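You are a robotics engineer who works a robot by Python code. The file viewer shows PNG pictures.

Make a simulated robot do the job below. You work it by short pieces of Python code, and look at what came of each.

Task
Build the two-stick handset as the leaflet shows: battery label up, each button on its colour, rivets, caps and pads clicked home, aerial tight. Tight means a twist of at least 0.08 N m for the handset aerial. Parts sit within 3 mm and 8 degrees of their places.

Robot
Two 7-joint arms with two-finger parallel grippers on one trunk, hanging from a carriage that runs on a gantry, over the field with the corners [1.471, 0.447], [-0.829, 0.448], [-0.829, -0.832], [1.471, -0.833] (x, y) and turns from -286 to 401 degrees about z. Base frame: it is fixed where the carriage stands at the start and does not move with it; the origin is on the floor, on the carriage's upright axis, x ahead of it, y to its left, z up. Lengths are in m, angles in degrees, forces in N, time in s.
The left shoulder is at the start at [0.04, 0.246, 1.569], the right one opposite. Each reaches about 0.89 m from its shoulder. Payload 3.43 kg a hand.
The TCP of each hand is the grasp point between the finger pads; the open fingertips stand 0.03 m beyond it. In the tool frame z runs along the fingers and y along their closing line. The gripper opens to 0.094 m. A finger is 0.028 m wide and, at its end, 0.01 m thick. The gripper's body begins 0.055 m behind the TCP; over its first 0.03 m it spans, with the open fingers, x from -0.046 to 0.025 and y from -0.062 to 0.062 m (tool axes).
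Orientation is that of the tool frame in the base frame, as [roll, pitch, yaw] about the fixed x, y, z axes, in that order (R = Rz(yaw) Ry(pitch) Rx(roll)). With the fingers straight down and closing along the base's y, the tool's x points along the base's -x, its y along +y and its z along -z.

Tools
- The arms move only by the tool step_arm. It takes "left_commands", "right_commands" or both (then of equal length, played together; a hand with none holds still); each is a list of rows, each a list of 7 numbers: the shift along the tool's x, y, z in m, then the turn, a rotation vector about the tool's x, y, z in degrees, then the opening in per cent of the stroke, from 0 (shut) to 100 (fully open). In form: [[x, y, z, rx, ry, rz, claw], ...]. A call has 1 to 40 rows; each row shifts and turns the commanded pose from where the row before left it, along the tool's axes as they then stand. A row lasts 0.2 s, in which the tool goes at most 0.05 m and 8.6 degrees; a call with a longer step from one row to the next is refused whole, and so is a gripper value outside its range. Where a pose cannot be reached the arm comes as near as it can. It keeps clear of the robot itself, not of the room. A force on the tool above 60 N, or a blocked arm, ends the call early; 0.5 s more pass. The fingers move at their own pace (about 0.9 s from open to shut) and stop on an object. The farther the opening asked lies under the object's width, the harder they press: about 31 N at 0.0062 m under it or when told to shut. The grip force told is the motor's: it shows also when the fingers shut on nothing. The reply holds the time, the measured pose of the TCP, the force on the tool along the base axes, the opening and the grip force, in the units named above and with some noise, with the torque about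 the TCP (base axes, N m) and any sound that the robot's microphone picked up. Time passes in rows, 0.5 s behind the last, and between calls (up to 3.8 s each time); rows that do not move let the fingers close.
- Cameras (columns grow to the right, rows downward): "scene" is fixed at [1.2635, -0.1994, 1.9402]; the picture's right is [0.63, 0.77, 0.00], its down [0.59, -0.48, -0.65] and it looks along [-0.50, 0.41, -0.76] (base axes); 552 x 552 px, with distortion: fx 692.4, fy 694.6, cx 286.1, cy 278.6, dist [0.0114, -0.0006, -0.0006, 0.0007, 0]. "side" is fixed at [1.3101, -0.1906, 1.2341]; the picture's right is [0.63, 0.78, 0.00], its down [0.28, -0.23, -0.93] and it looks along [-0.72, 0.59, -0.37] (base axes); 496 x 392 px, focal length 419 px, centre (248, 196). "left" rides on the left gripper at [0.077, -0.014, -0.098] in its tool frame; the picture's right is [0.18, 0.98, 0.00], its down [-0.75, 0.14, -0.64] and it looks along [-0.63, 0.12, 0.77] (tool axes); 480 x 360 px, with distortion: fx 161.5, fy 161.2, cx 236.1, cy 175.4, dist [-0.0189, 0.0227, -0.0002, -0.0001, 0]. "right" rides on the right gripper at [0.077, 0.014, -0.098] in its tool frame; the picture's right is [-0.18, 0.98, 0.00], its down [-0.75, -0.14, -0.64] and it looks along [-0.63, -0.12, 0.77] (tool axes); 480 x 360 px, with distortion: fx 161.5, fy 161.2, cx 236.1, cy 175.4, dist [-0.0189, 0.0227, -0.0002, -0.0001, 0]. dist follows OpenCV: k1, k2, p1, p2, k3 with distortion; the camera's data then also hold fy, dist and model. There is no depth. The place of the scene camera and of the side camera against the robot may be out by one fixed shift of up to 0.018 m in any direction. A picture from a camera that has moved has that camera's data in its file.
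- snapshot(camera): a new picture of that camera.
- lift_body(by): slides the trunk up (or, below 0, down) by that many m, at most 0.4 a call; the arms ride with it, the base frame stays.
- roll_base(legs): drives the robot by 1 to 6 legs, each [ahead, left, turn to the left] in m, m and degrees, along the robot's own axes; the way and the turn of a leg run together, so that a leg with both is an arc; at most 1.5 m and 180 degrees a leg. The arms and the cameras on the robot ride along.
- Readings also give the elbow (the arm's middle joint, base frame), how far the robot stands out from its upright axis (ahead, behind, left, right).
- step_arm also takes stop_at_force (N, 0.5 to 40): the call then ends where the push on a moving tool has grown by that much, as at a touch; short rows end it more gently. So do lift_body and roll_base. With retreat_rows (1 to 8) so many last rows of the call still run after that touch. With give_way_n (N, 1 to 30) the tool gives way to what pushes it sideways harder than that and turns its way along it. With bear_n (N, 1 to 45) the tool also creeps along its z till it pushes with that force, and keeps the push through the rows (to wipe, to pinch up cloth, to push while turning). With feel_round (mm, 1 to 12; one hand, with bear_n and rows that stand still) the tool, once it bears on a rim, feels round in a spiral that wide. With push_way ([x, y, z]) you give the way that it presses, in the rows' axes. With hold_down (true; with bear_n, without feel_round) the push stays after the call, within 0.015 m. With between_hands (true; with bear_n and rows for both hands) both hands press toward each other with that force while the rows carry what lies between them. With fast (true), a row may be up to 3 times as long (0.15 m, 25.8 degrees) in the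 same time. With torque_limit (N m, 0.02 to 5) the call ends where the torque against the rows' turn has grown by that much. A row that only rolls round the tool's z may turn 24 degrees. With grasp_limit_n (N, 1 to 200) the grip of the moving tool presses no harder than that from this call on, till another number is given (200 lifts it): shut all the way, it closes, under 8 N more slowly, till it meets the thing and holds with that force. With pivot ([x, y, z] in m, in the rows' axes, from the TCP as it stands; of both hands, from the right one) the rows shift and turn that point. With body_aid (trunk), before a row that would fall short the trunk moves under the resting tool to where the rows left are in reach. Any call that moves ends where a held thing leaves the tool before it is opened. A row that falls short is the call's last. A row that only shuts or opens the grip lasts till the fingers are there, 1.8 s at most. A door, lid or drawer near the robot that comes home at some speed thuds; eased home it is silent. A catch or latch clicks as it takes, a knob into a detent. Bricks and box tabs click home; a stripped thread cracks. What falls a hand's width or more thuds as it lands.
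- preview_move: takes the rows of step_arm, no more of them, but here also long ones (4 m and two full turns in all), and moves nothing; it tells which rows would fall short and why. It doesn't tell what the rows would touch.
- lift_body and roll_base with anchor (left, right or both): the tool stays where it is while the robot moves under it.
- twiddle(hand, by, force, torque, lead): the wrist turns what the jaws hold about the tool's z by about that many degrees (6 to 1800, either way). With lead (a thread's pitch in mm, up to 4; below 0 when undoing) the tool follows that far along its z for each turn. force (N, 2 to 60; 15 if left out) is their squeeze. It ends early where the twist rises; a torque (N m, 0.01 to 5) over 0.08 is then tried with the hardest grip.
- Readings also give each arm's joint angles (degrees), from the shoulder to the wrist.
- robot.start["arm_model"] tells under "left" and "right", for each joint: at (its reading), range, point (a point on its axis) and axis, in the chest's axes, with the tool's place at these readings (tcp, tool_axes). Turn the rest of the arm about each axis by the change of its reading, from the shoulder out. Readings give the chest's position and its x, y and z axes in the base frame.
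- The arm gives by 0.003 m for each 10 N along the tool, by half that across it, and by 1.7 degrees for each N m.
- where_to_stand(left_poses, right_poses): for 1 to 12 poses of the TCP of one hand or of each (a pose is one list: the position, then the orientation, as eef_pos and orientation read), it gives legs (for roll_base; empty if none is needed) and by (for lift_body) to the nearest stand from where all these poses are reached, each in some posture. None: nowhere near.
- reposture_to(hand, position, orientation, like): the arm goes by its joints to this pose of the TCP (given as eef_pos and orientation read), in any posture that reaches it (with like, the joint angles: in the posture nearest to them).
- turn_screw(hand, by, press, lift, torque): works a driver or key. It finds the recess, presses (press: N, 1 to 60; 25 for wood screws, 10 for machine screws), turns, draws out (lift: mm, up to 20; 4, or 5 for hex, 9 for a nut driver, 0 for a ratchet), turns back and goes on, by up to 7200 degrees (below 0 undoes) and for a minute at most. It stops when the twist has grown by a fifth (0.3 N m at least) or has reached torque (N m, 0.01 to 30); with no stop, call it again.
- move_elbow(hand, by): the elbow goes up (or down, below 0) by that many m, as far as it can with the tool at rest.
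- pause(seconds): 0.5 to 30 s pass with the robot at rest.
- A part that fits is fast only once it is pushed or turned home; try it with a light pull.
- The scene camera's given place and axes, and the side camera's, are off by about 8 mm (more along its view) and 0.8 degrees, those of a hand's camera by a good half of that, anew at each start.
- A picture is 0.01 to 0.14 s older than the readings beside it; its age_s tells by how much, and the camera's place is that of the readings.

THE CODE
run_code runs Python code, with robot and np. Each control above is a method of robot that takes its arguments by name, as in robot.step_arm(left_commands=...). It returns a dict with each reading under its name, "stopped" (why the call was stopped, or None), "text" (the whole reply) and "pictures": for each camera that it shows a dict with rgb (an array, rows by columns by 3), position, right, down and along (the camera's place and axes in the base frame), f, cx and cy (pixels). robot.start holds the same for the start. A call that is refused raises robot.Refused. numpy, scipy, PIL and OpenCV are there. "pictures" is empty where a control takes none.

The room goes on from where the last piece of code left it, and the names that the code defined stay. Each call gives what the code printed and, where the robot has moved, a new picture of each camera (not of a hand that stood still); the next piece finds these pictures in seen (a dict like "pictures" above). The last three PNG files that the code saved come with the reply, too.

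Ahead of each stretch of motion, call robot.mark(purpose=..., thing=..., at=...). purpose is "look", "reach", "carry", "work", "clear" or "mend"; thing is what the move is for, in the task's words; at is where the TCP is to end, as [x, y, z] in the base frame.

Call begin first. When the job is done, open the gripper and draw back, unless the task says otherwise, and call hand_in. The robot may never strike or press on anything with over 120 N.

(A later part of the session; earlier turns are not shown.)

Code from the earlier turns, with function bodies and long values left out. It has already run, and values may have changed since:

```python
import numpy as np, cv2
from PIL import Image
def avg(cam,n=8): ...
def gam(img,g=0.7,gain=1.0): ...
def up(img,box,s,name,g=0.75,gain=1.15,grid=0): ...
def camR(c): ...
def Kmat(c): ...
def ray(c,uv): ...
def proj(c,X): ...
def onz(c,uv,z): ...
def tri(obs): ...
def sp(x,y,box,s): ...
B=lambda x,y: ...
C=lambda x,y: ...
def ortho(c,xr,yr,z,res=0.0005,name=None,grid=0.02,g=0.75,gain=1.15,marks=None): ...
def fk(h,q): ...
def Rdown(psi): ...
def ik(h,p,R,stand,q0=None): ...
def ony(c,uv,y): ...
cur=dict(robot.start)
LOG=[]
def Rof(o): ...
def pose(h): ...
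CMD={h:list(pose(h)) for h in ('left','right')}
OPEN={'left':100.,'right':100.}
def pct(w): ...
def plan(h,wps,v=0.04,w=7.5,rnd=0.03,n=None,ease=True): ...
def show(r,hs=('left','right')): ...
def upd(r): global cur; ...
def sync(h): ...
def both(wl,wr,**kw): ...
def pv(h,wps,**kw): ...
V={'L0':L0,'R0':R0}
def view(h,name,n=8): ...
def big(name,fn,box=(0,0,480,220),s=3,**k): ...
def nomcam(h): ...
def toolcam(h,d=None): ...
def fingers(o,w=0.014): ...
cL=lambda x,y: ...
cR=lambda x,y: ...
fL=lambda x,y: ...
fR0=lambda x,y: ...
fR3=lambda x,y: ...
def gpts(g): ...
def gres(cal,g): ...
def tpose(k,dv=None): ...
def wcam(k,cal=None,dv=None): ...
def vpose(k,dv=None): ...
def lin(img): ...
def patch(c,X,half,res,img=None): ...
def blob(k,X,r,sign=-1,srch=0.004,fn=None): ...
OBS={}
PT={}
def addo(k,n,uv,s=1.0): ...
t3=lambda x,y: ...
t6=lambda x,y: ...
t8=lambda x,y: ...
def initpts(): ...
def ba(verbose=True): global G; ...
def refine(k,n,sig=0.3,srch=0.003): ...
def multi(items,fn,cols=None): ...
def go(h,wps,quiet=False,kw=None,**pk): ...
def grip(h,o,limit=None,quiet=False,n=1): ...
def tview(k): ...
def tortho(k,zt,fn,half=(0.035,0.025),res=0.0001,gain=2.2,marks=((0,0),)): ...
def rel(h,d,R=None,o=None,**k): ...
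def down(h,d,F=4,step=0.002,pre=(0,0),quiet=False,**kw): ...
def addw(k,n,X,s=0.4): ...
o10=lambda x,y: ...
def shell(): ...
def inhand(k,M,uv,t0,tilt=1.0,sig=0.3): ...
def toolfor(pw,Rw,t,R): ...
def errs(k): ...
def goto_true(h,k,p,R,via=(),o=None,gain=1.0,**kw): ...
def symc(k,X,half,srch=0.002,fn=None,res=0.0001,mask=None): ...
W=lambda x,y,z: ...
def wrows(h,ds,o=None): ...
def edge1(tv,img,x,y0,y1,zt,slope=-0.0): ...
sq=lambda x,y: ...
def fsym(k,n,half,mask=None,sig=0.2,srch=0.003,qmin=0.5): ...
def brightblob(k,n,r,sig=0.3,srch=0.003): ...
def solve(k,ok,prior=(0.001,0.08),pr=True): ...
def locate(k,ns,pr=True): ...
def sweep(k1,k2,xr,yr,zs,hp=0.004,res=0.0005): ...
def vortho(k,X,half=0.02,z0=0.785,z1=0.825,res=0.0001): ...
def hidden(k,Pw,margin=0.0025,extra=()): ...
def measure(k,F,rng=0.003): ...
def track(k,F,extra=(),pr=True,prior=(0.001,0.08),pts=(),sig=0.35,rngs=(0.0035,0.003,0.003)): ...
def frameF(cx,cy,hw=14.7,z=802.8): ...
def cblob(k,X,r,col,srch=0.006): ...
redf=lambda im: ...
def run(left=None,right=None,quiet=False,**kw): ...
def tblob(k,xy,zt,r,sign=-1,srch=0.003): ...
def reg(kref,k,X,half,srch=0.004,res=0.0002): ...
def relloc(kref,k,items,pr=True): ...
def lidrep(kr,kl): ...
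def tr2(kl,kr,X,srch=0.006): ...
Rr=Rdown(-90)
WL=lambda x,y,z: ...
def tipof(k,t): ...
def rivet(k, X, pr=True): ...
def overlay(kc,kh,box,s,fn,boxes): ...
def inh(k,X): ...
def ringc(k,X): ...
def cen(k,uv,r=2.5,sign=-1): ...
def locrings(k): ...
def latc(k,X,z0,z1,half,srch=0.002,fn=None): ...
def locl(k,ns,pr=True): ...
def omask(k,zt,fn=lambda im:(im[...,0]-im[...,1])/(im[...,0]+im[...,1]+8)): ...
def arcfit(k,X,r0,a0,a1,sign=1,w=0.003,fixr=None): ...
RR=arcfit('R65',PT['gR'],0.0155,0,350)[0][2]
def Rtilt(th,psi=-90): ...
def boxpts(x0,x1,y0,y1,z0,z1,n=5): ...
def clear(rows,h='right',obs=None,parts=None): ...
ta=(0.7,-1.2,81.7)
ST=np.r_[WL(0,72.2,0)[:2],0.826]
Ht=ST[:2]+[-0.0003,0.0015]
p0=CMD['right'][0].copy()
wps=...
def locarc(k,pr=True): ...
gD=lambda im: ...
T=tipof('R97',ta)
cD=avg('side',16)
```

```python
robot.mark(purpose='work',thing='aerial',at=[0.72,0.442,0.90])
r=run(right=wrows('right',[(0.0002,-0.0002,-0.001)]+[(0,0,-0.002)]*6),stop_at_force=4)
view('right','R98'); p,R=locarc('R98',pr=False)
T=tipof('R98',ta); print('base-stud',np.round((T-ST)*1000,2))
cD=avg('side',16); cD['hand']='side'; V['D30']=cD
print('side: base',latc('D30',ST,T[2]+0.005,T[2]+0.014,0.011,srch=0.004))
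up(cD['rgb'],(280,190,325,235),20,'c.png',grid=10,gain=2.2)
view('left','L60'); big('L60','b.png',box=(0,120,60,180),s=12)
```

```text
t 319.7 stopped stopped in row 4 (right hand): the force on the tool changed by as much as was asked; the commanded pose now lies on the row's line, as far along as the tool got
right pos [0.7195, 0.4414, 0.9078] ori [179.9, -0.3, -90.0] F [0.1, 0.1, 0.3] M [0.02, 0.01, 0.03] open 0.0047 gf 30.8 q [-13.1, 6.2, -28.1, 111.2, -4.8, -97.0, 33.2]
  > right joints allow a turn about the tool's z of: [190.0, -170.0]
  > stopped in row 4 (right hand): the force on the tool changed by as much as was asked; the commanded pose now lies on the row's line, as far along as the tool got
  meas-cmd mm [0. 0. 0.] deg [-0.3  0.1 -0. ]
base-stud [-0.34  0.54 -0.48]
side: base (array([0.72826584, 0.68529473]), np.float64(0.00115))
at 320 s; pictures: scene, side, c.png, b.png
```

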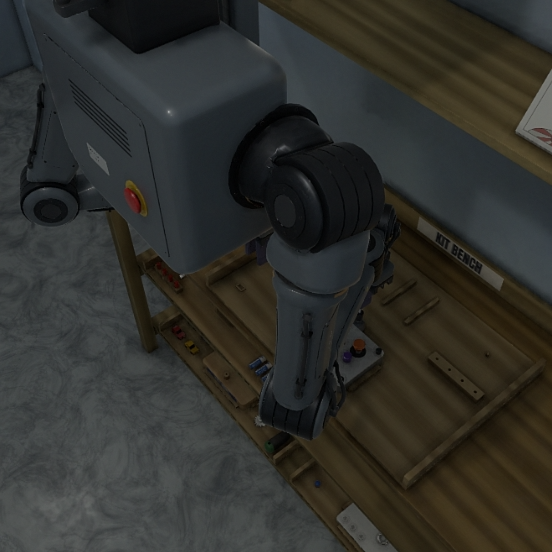

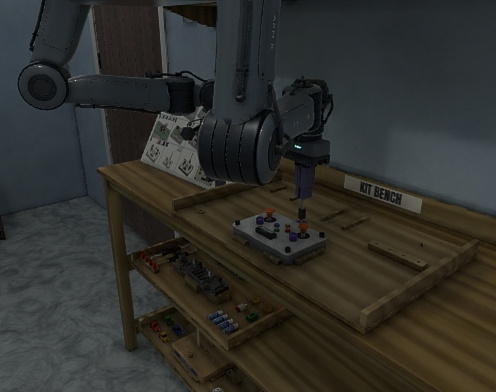

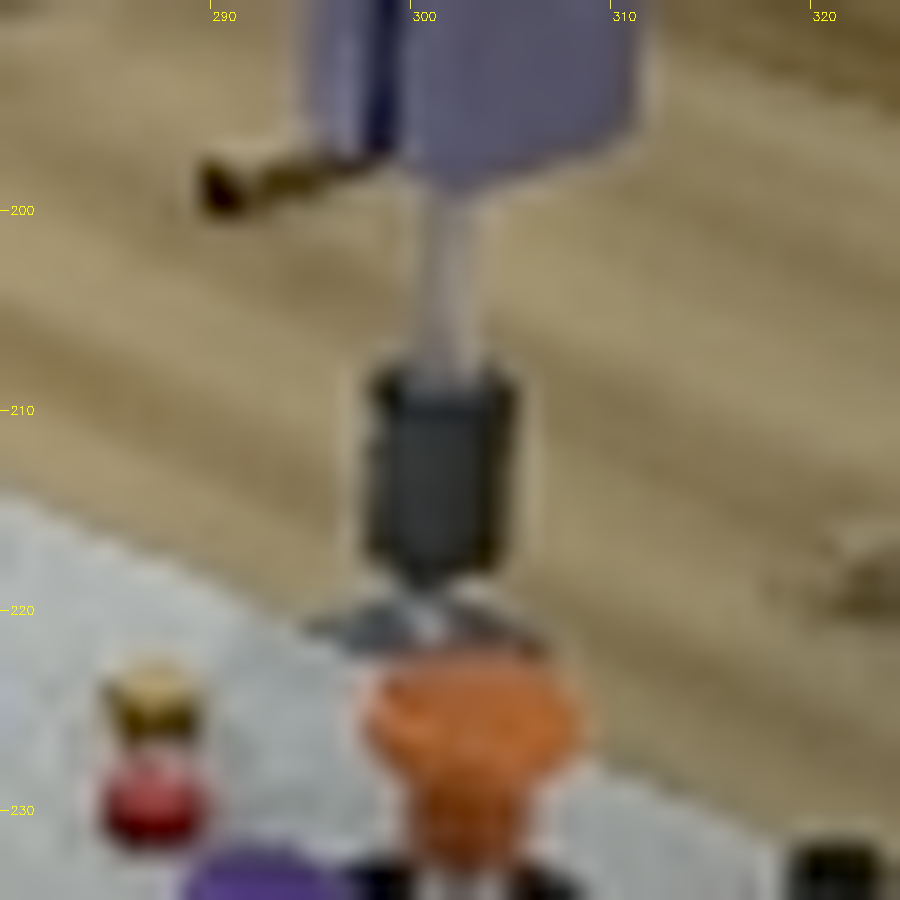

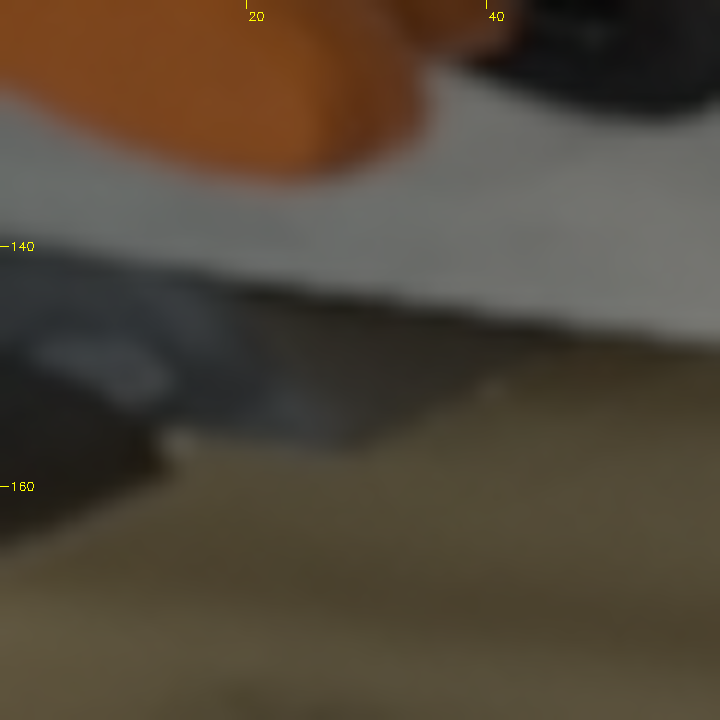

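```python
PV=[0.0012,-0.0003,0.0817]
rows=wrows('right',[(0.0003,-0.0007,0.0003)])
r=run(right=rows)
rows=[[0,0,0,0,0,0,0]]+[[0,0,0,0,0,12,0]]+[[0,0,0,0,0,22,0]]*7+[[0,0,0,0,0,12,0]]
print(robot.preview_move(right_commands=rows)['text'])
r=run(right=rows,bear_n=4,torque_limit=0.12,pivot=PV)
view('right','R99'); big('R99','a.png')
cD=avg('side',16); cD['hand']='side'; V['D31']=cD
up(cD['rgb'],(280,190,325,235),20,'c.png',grid=10,gain=2.2)
view('left','L61'); big('L61','b.png',box=(0,120,60,180),s=12)
```

```text
t 320.0 stopped None
right pos [0.7203, 0.4421, 0.9069] ori [179.9, -0.3, -90.0] F [-0.7, -0.8, -0.3] M [0.02, 0.01, -0.02] open 0.0047 gf 31.3 q [-13.3, 6.2, -28.0, 111.4, -4.9, -97.0, 33.2]
  > right joints allow a turn about the tool's z of: [190.0, -170.0]
  meas-cmd mm [ 0.5  1.4 -1.2] deg [-0.3  0.1 -0. ]
every row is in reach
t 322.6 stopped None
right pos [0.7205, 0.4378, 0.9017] ori [-179.8, -0.1, 91.6] F [-0.5, -1.7, 3.1] M [0.14, -0.06, 0.04] open 0.0046 gf 30.8 q [0.8, 15.2, -54.8, 106.5, 66.4, -100.4, 167.8]
  > right joints allow a turn about the tool's z of: [10.0, -360.0]
  meas-cmd mm [0. 0. 0.] deg [ 0.09  0.2  -0.4 ]
at 323 s; pictures: scene, right, side, a.png, c.png, b.png
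```

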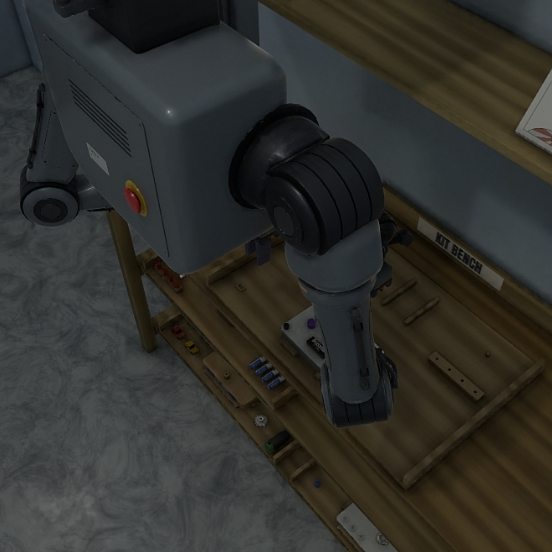

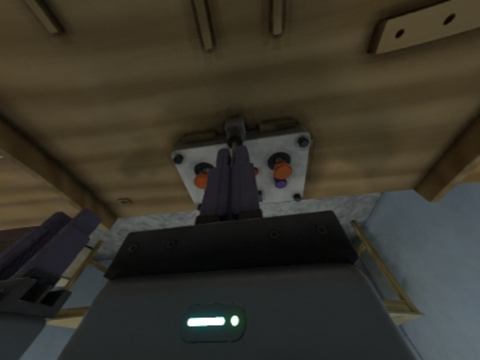

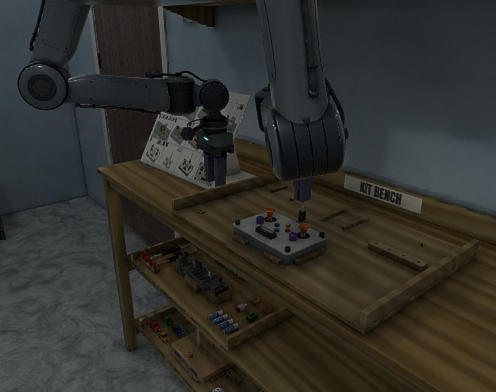

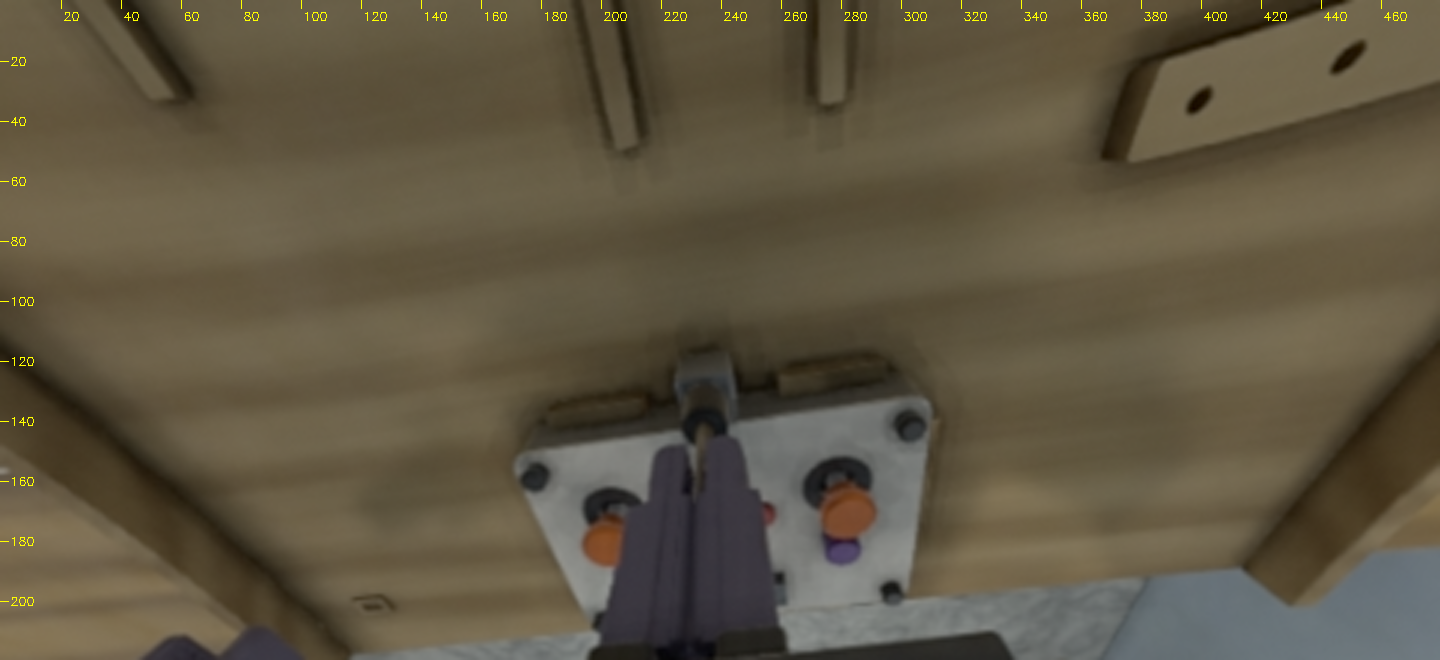

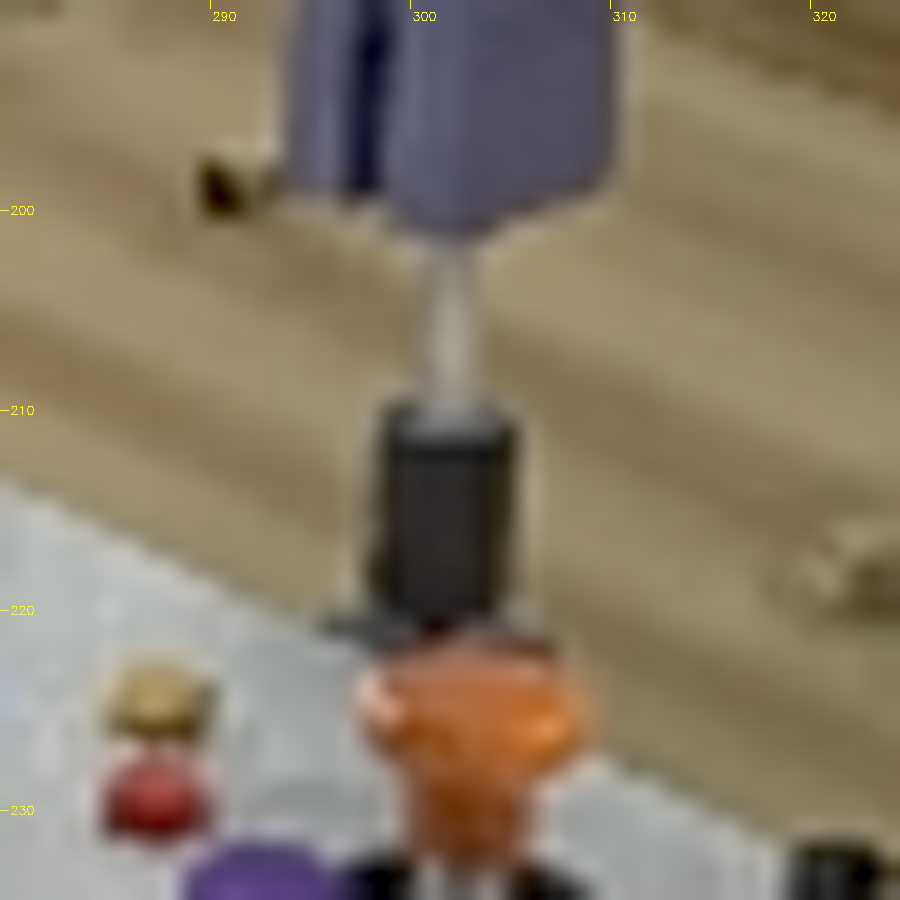

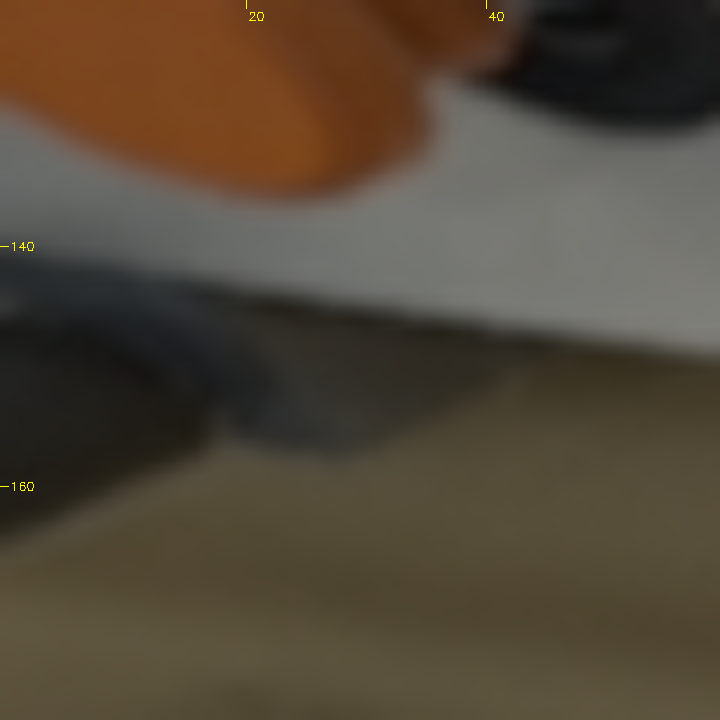

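```python
view('right','R100',16); view('left','L62',16)
cD=avg('side',16);cD['hand']='side';V['D32']=cD
big('R100','a.png',box=(120,60,360,300),s=4)
big('L62','b.png',box=(0,60,120,200),s=7)
big('D32','c.png',box=(250,120,350,250),s=7)
print(cur['text'])
```

```text
t: 322.6
left_eef_pos: [0.4835, 0.3691, 0.8911]
left_orientation: [180.0, -0.3, -90.0]
left_contact_force: [-0.6, -0.3, 0.2]
left_moment: [0.0, 0.02, 0.02]
left_opening: 0.029
left_gripper_force: 0.1
left_joint angles: [-28.2, 12.6, -22.2, 120.4, -5.3, -89.9, 30.9]
left_elbow: [0.3223, 0.0482, 1.1136]
right_eef_pos: [0.7205, 0.4378, 0.9017]
right_orientation: [-179.8, -0.1, 91.6]
right_contact_force: [-0.5, -1.7, 3.1]
right_moment: [0.14, -0.06, 0.04]
right_opening: 0.0046
right_gripper_force: 30.8
right_joint angles: [0.8, 15.2, -54.8, 106.5, 66.4, -100.4, 167.8]
right_elbow: [0.9419, 0.2021, 1.0896]
right joints allow a turn about the tool's z of: [10.0, -360.0]
trunk travel left (down, up): [-0.574, 0.207]
robot x, y, heading: [0.6308, 0.1373, 90.0]
stands out: [0.404, 0.168, 0.377, 0.382]
chest position: [0.6301, 0.1395, 1.4202]
chest axes: [[0.0039, 1.0, -0.0001], [-1.0, 0.0039, 0.0001], [0.0001, 0.0001, 1.0]]
at 323 s; pictures: a.png, b.png, c.png
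```

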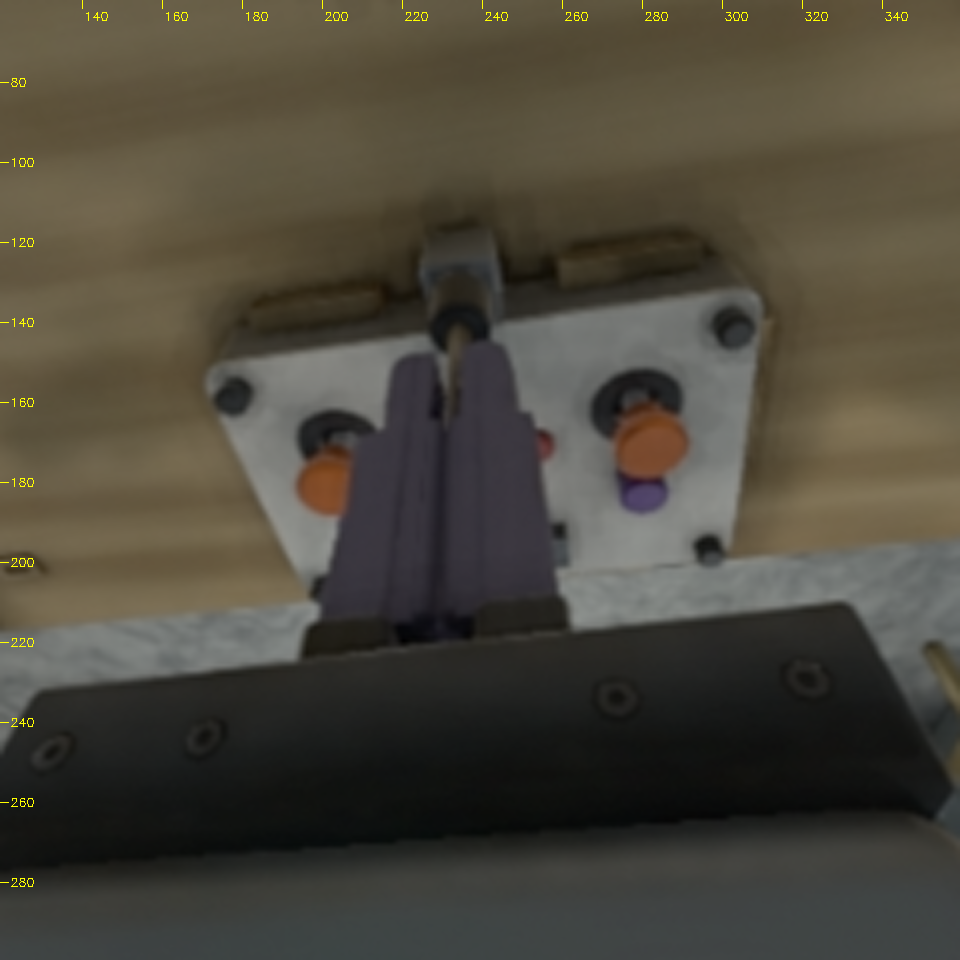

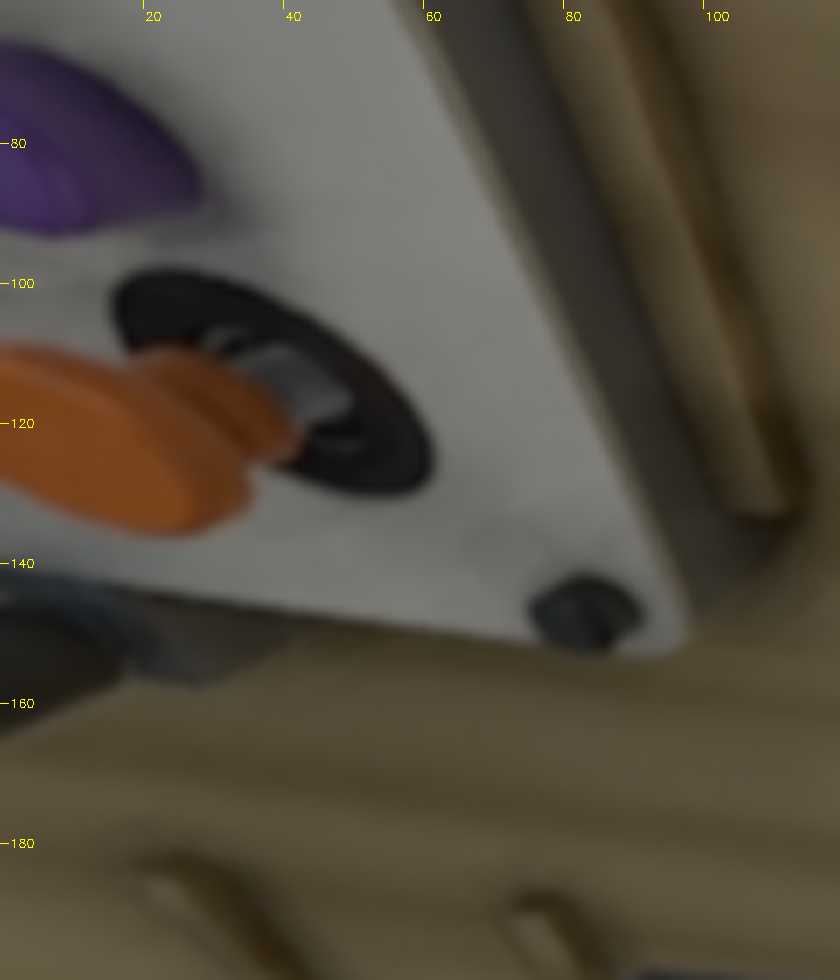

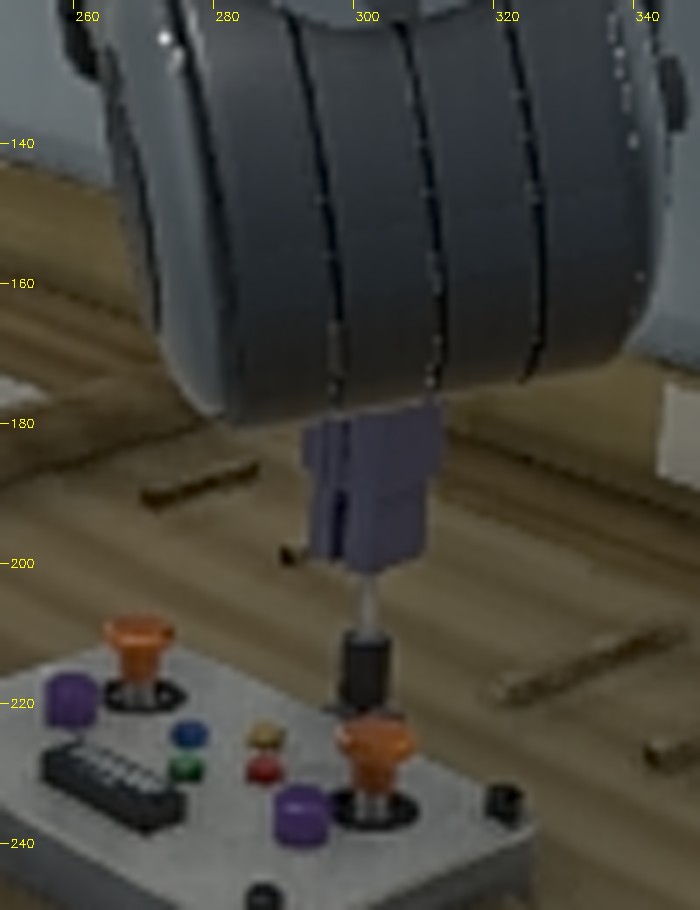

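```python
robot.mark(purpose='work',thing='aerial',at=[0.7203,0.4389,0.9015])
r=grip('right',pct(0.013))
view('right','R101',12)
cD=avg('side',12);cD['hand']='side';V['D33']=cD
big('R101','a.png',box=(190,100,290,230),s=7)
big('D33','c.png',box=(270,160,340,250),s=9)
```

```text
t 323.8 stopped None
right pos [0.7205, 0.4376, 0.9017] ori [-179.8, -0.1, 91.4] F [0.2, -0.8, -0.1] M [-0.02, 0.02, -0.03] open 0.0122 gf 0.0 q [0.8, 15.3, -55.1, 106.6, 66.5, -100.1, 168.2]
  > right joints allow a turn about the tool's z of: [10.0, -360.0]
  meas-cmd mm [ 0.  -0.2  0. ] deg [ 0.09  0.2  -0.6 ]
at 324 s; pictures: scene, right, side, a.png, c.png
```

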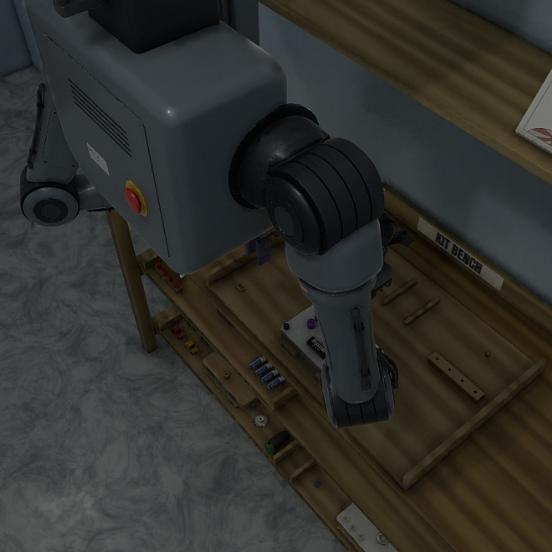

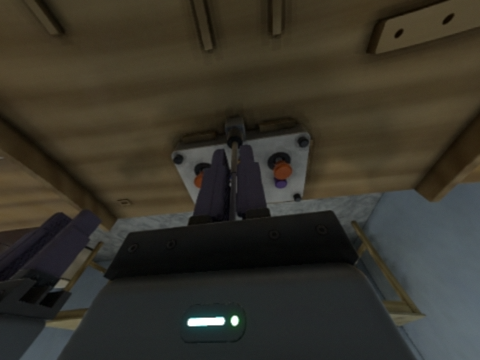

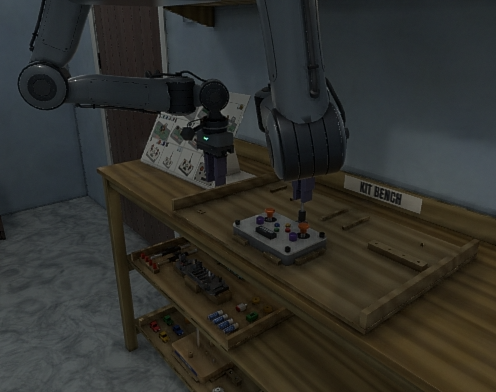

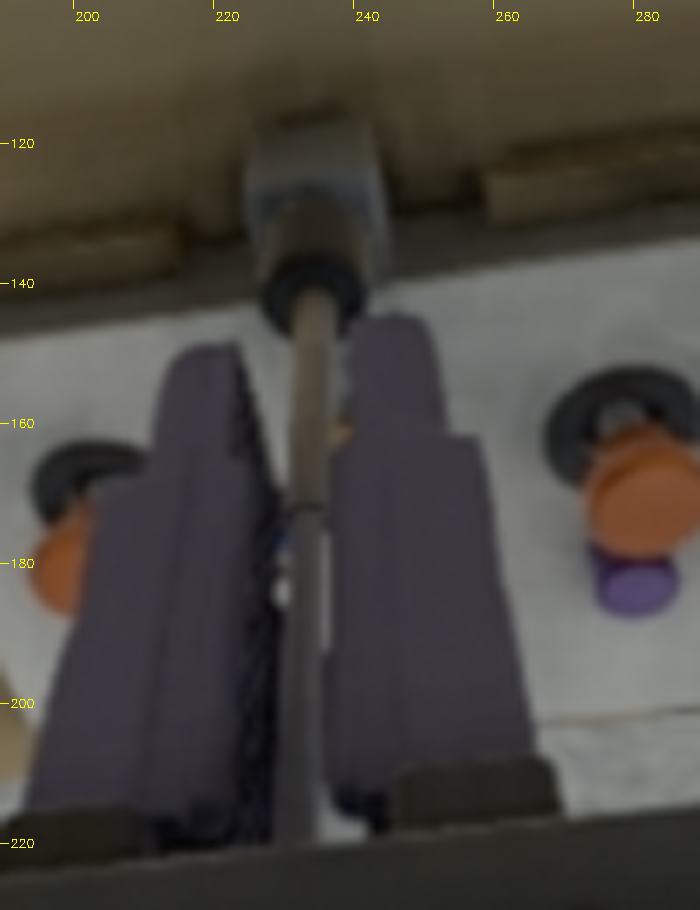

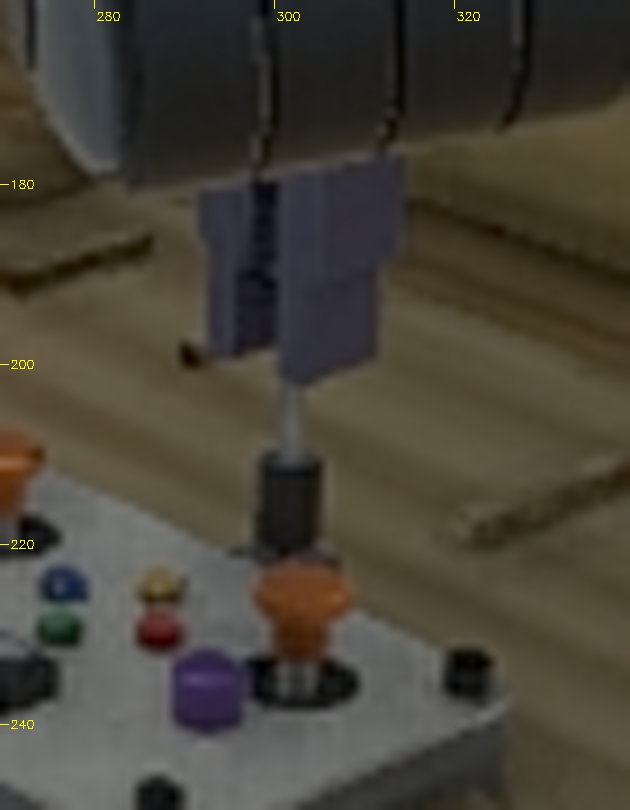

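```python
o=OPEN['right']
R=CMD['right'][1]
d=R.T@np.array([-0.0002,0.0012,-0.0004])
rows=[[float(d[0]),float(d[1]),float(d[2]),0,0,-8,o]]+[[0,0,0,0,0,-24,o]]*7
print(robot.preview_move(right_commands=rows)['text'])
```

```text
every row is in reach
at 324 s; pictures: scene, side
```

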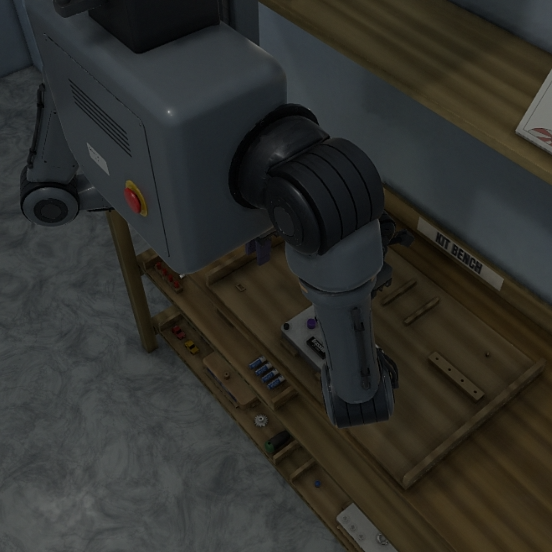

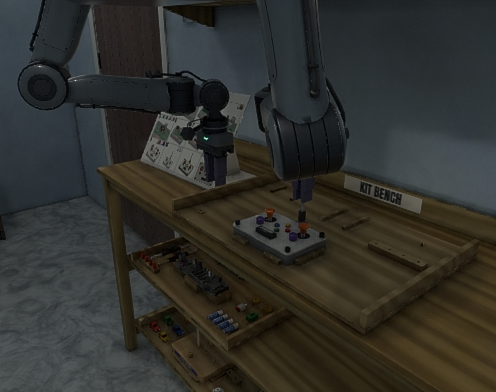

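```python
robot.mark(purpose='work',thing='aerial',at=[0.7203,0.4390,0.9013])
r=run(right=rows)
view('right','R102',12)
cD=avg('side',12);cD['hand']='side';V['D34']=cD
big('R102','a.png',box=(190,100,290,230),s=7)
big('D34','c.png',box=(270,160,340,250),s=9)
```

```text
t 325.9 stopped None
right pos [0.7213, 0.4399, 0.9011] ori [179.6, -0.1, -91.9] F [-0.9, -0.9, -0.5] M [0.0, 0.01, 0.0] open 0.0122 gf 0.0 q [-13.4, 7.1, -29.2, 110.8, -0.9, -95.6, 32.5]
  > right joints allow a turn about the tool's z of: [190.0, -180.0]
  meas-cmd mm [ 1.   0.9 -0.2] deg [-0.09  0.4   0.1 ]
at 326 s; pictures: scene, right, side, a.png, c.png
```

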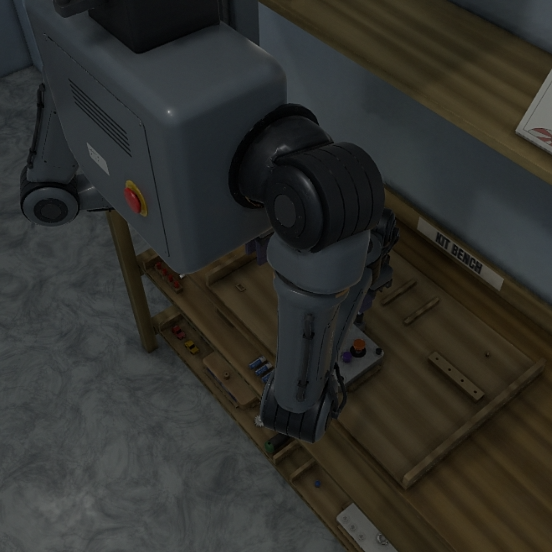

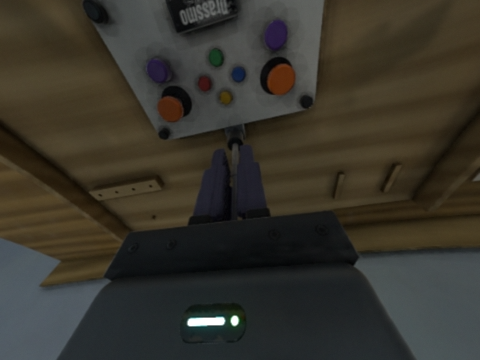

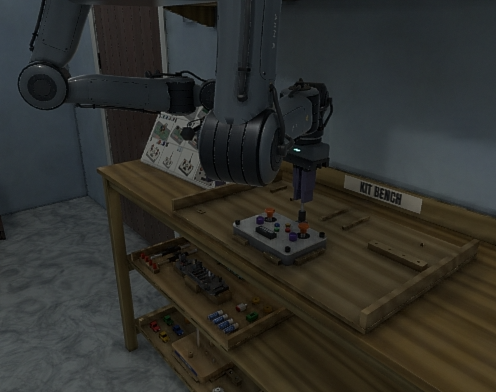

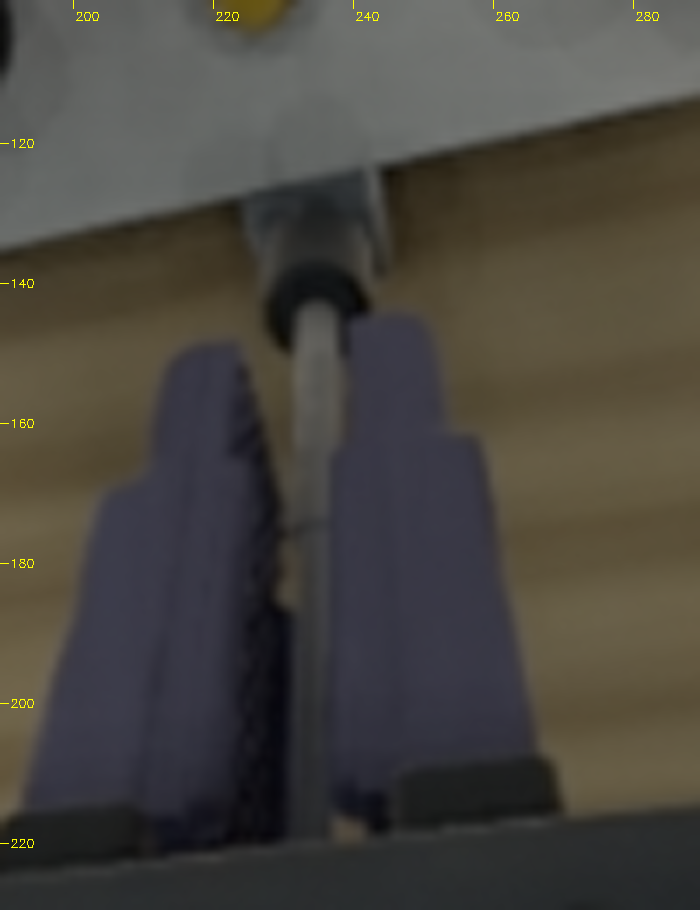

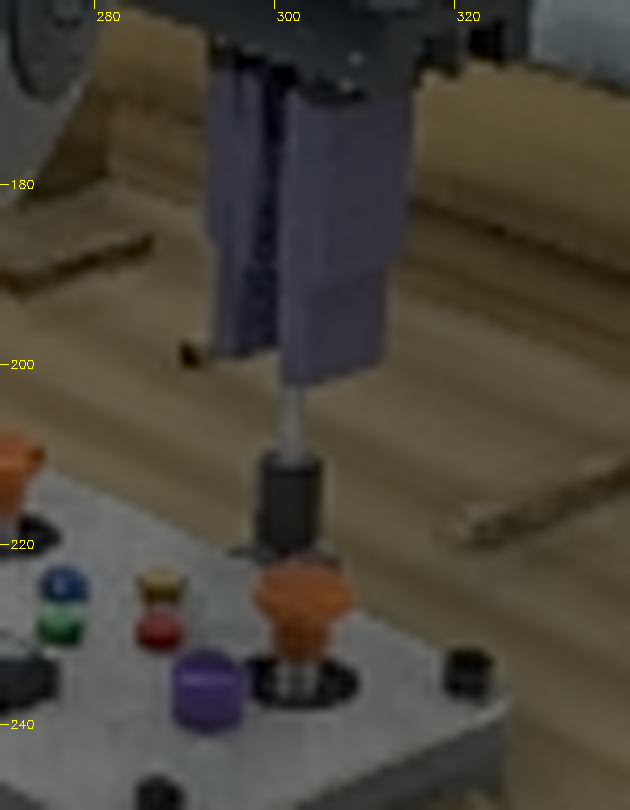

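```python
robot.mark(purpose='work',thing='aerial',at=[0.7205,0.4393,0.8995])
r=upd(robot.twiddle(hand='right',by=720,force=30,torque=0.11,lead=1.0))
show(r,['right']); sync('right')
view('right','R103',12); view('left','L63',12)
cD=avg('side',12);cD['hand']='side';V['D35']=cD
big('R103','a.png',box=(190,100,290,230),s=7)
big('D35','c.png',box=(270,160,340,250),s=9)
```

```text
t 371.3 stopped None
right pos [0.7203, 0.4392, 0.8978] ori [180.0, -1.1, -92.3] F [-0.7, -0.4, 0.2] M [-0.01, 0.0, -0.02] open 0.0119 gf 0.1 q [-12.4, 7.7, -31.3, 110.0, 6.3, -96.3, 28.0]
  > fingers rolled: 720.0
  > strokes: 6
at 371 s; pictures: scene, side, a.png, c.png
```

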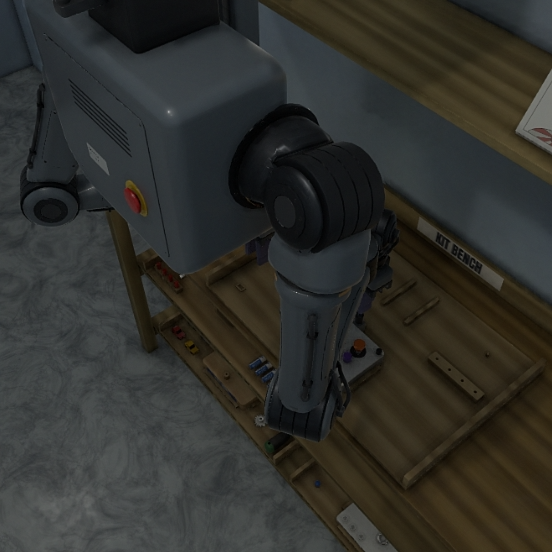

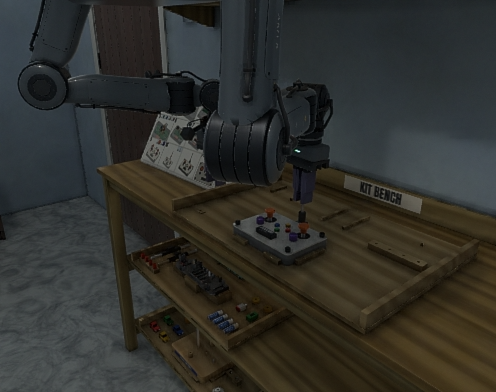

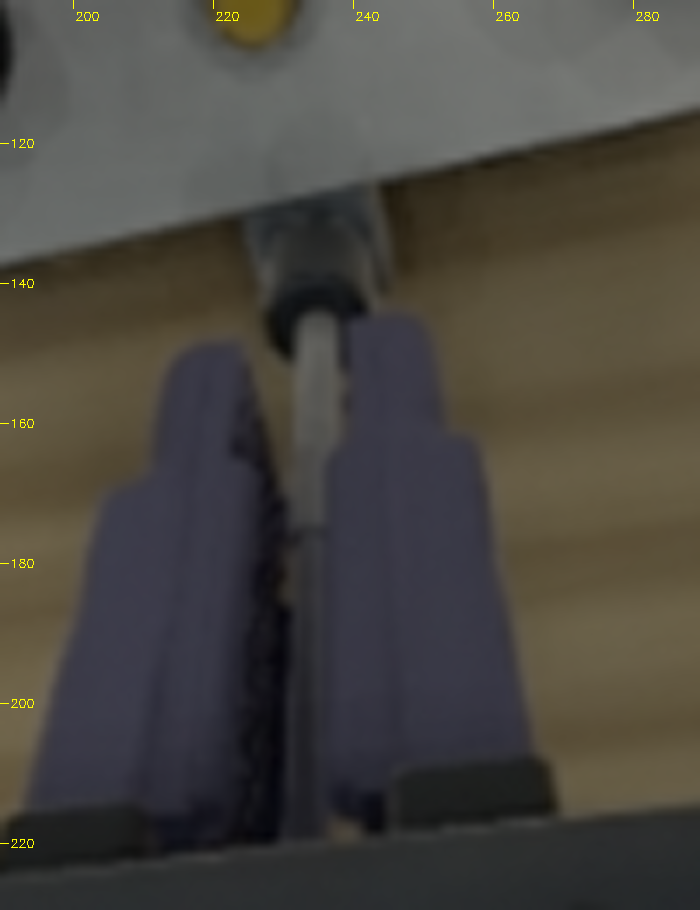

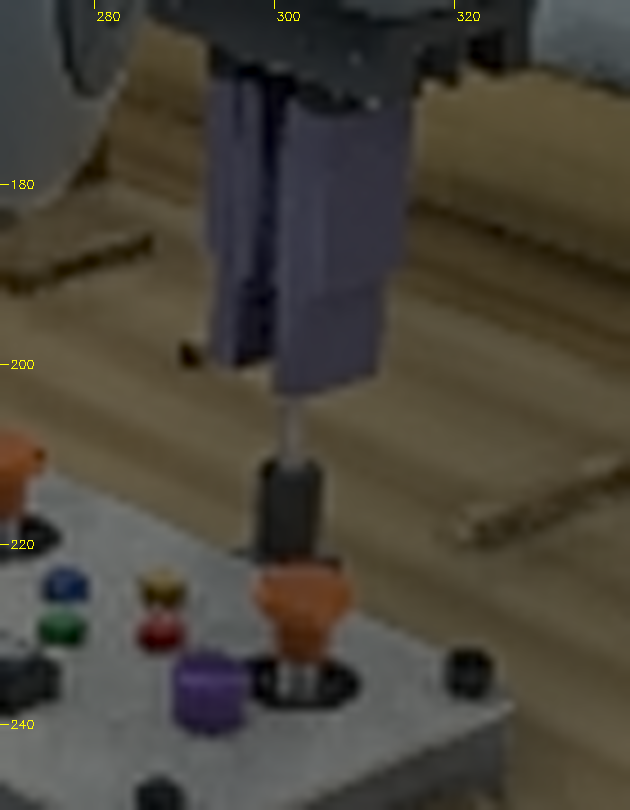

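```python
print(LOG[-1]['text'])
view('left','L63',32); view('right','R103',32)
cD=avg('side',32);cD['hand']='side';V['D35']=cD
def crop(k,box,s,g=0.6,gain=1.6):
    x0,y0,x1,y1=box
    a=cv2.resize(np.asarray(V[k]['rgb'],np.float32)[y0:y1,x0:x1],None,fx=s,fy=s,interpolation=cv2.INTER_CUBIC)
    return np.ascontiguousarray(gam(a,g,gain))
Image.fromarray(np.hstack([crop(k,(0,130,50,175),10) for k in ('L62','L63')])).save('a.png')
Image.fromarray(np.hstack([crop(k,(288,200,316,230),18) for k in ('D34','D35')])).save('b.png')
Image.fromarray(np.hstack([crop(k,(215,112,255,156),12) for k in ('R102','R103')])).save('c.png')
for k in ('D32','D33','D34','D35'):
    g=np.asarray(V[k]['rgb']).mean(2)
    print(k,np.round(g[206:226,299:301].mean(1),0))
```

```text
t: 371.3
left_eef_pos: [0.4837, 0.3692, 0.8911]
left_orientation: [180.0, -0.3, -90.0]
left_contact_force: [0.3, -0.2, -0.7]
left_mean force: [0.09, -0.07, -0.09]
left_moment: [0.01, -0.02, -0.01]
left_opening: 0.029
left_gripper_force: 0.0
left_joint angles: [-28.2, 12.5, -22.2, 120.4, -5.3, -89.9, 30.9]
left_elbow: [0.3223, 0.0482, 1.1136]
right_eef_pos: [0.7203, 0.4392, 0.8978]
right_orientation: [180.0, -1.1, -92.3]
right_contact_force: [-0.7, -0.4, 0.2]
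right_mean force: [-0.07, 0.1, -0.09]
right_moment: [-0.01, 0.0, -0.02]
right_opening: 0.0119
right_gripper_force: 0.1
right_joint angles: [-12.4, 7.7, -31.3, 110.0, 6.3, -96.3, 28.0]
right_elbow: [0.9064, 0.1292, 1.0843]
trunk travel left (down, up): [-0.574, 0.207]
robot x, y, heading: [0.6308, 0.1373, 90.0]
stands out: [0.357, 0.168, 0.377, 0.344]
chest position: [0.6302, 0.1396, 1.4202]
chest axes: [[0.0039, 1.0, 0.0], [-1.0, 0.0039, 0.0], [0.0, 0.0, 1.0]]
fingers rolled: 720.0
strokes: 6
D32 [40. 41. 45. 49. 27. 22. 10. 12. 11. 11. 11.  9.  7.  7. 10. 19. 21. 41.
 40. 50.]
D33 [40. 41. 47. 52. 28. 20. 11. 13. 13. 13. 12. 10. 10.  8. 11. 21. 22. 41.
 37. 39.]
D34 [40. 41. 47. 50. 28. 20. 11. 13. 13. 13. 12. 10.  9.  8. 11. 20. 21. 39.
 35. 37.]
D35 [40. 41. 45. 49. 48. 16.  8. 12. 13. 12. 11. 10. 10. 10.  8.  8. 19. 45.
 37. 40.]
at 371 s; pictures: a.png, b.png, c.png
```

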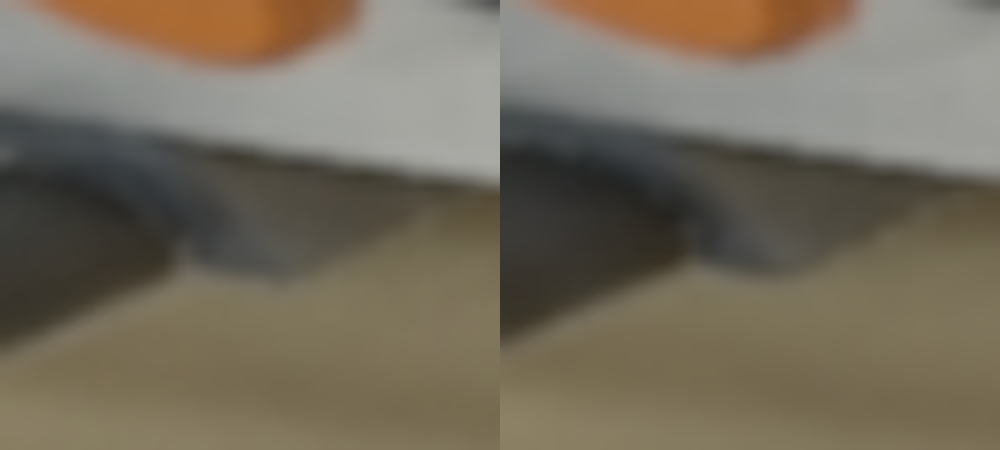

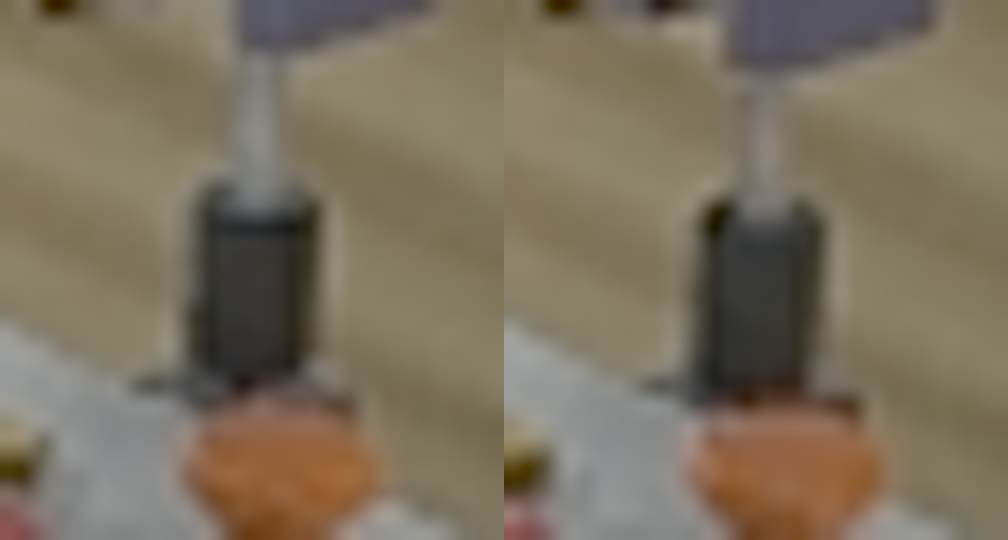

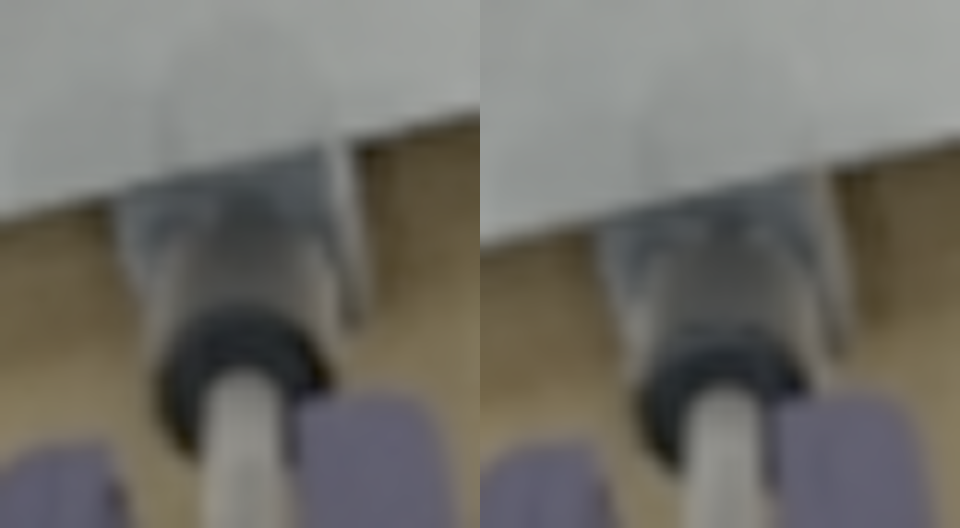

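```python
robot.mark(purpose='work',thing='aerial',at=[0.7203,0.4392,0.8968])
r=upd(robot.twiddle(hand='right',by=600,force=30,torque=0.11,lead=1.0))
show(r,['right']); sync('right')
view('left','L64',32); view('right','R104',32)
cD=avg('side',32);cD['hand']='side';V['D36']=cD
Image.fromarray(np.hstack([crop(k,(0,130,50,175),10) for k in ('L63','L64')])).save('a.png')
Image.fromarray(np.hstack([crop(k,(288,200,316,230),18) for k in ('D35','D36')])).save('b.png')
Image.fromarray(np.hstack([crop(k,(215,112,255,156),12) for k in ('R103','R104')])).save('c.png')
for k in ('D34','D35','D36'):
    g=np.asarray(V[k]['rgb']).mean(2)
    print(k,np.round(g[206:226,299:301].mean(1),0))
```

```text
t 415.2 stopped it turns too hard, or the strokes slip, at about 0.10 N m
right pos [0.7209, 0.4397, 0.8962] ori [-180.0, -0.8, -123.7] F [-0.2, -0.2, 0.8] M [-0.02, 0.03, 0.0] open 0.0119 gf 0.0 q [-10.8, 9.6, -36.0, 109.4, 20.6, -95.8, 50.1]
  > fingers rolled: 560.0
  > strokes: 6
  > stopped: it turns too hard, or the strokes slip, at about 0.10 N m
D34 [40. 41. 47. 50. 28. 20. 11. 13. 13. 13. 12. 10.  9.  8. 11. 20. 21. 39.
 35. 37.]
D35 [40. 41. 45. 49. 48. 16.  8. 12. 13. 12. 11. 10. 10. 10.  8.  8. 19. 45.
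 37. 40.]
D36 [41. 41. 45. 48. 52. 36. 13.  6. 10. 12. 11.  9.  9.  8.  6.  4. 17. 51.
 44. 39.]
at 415 s; pictures: scene, right, side, a.png, b.png, c.png
```

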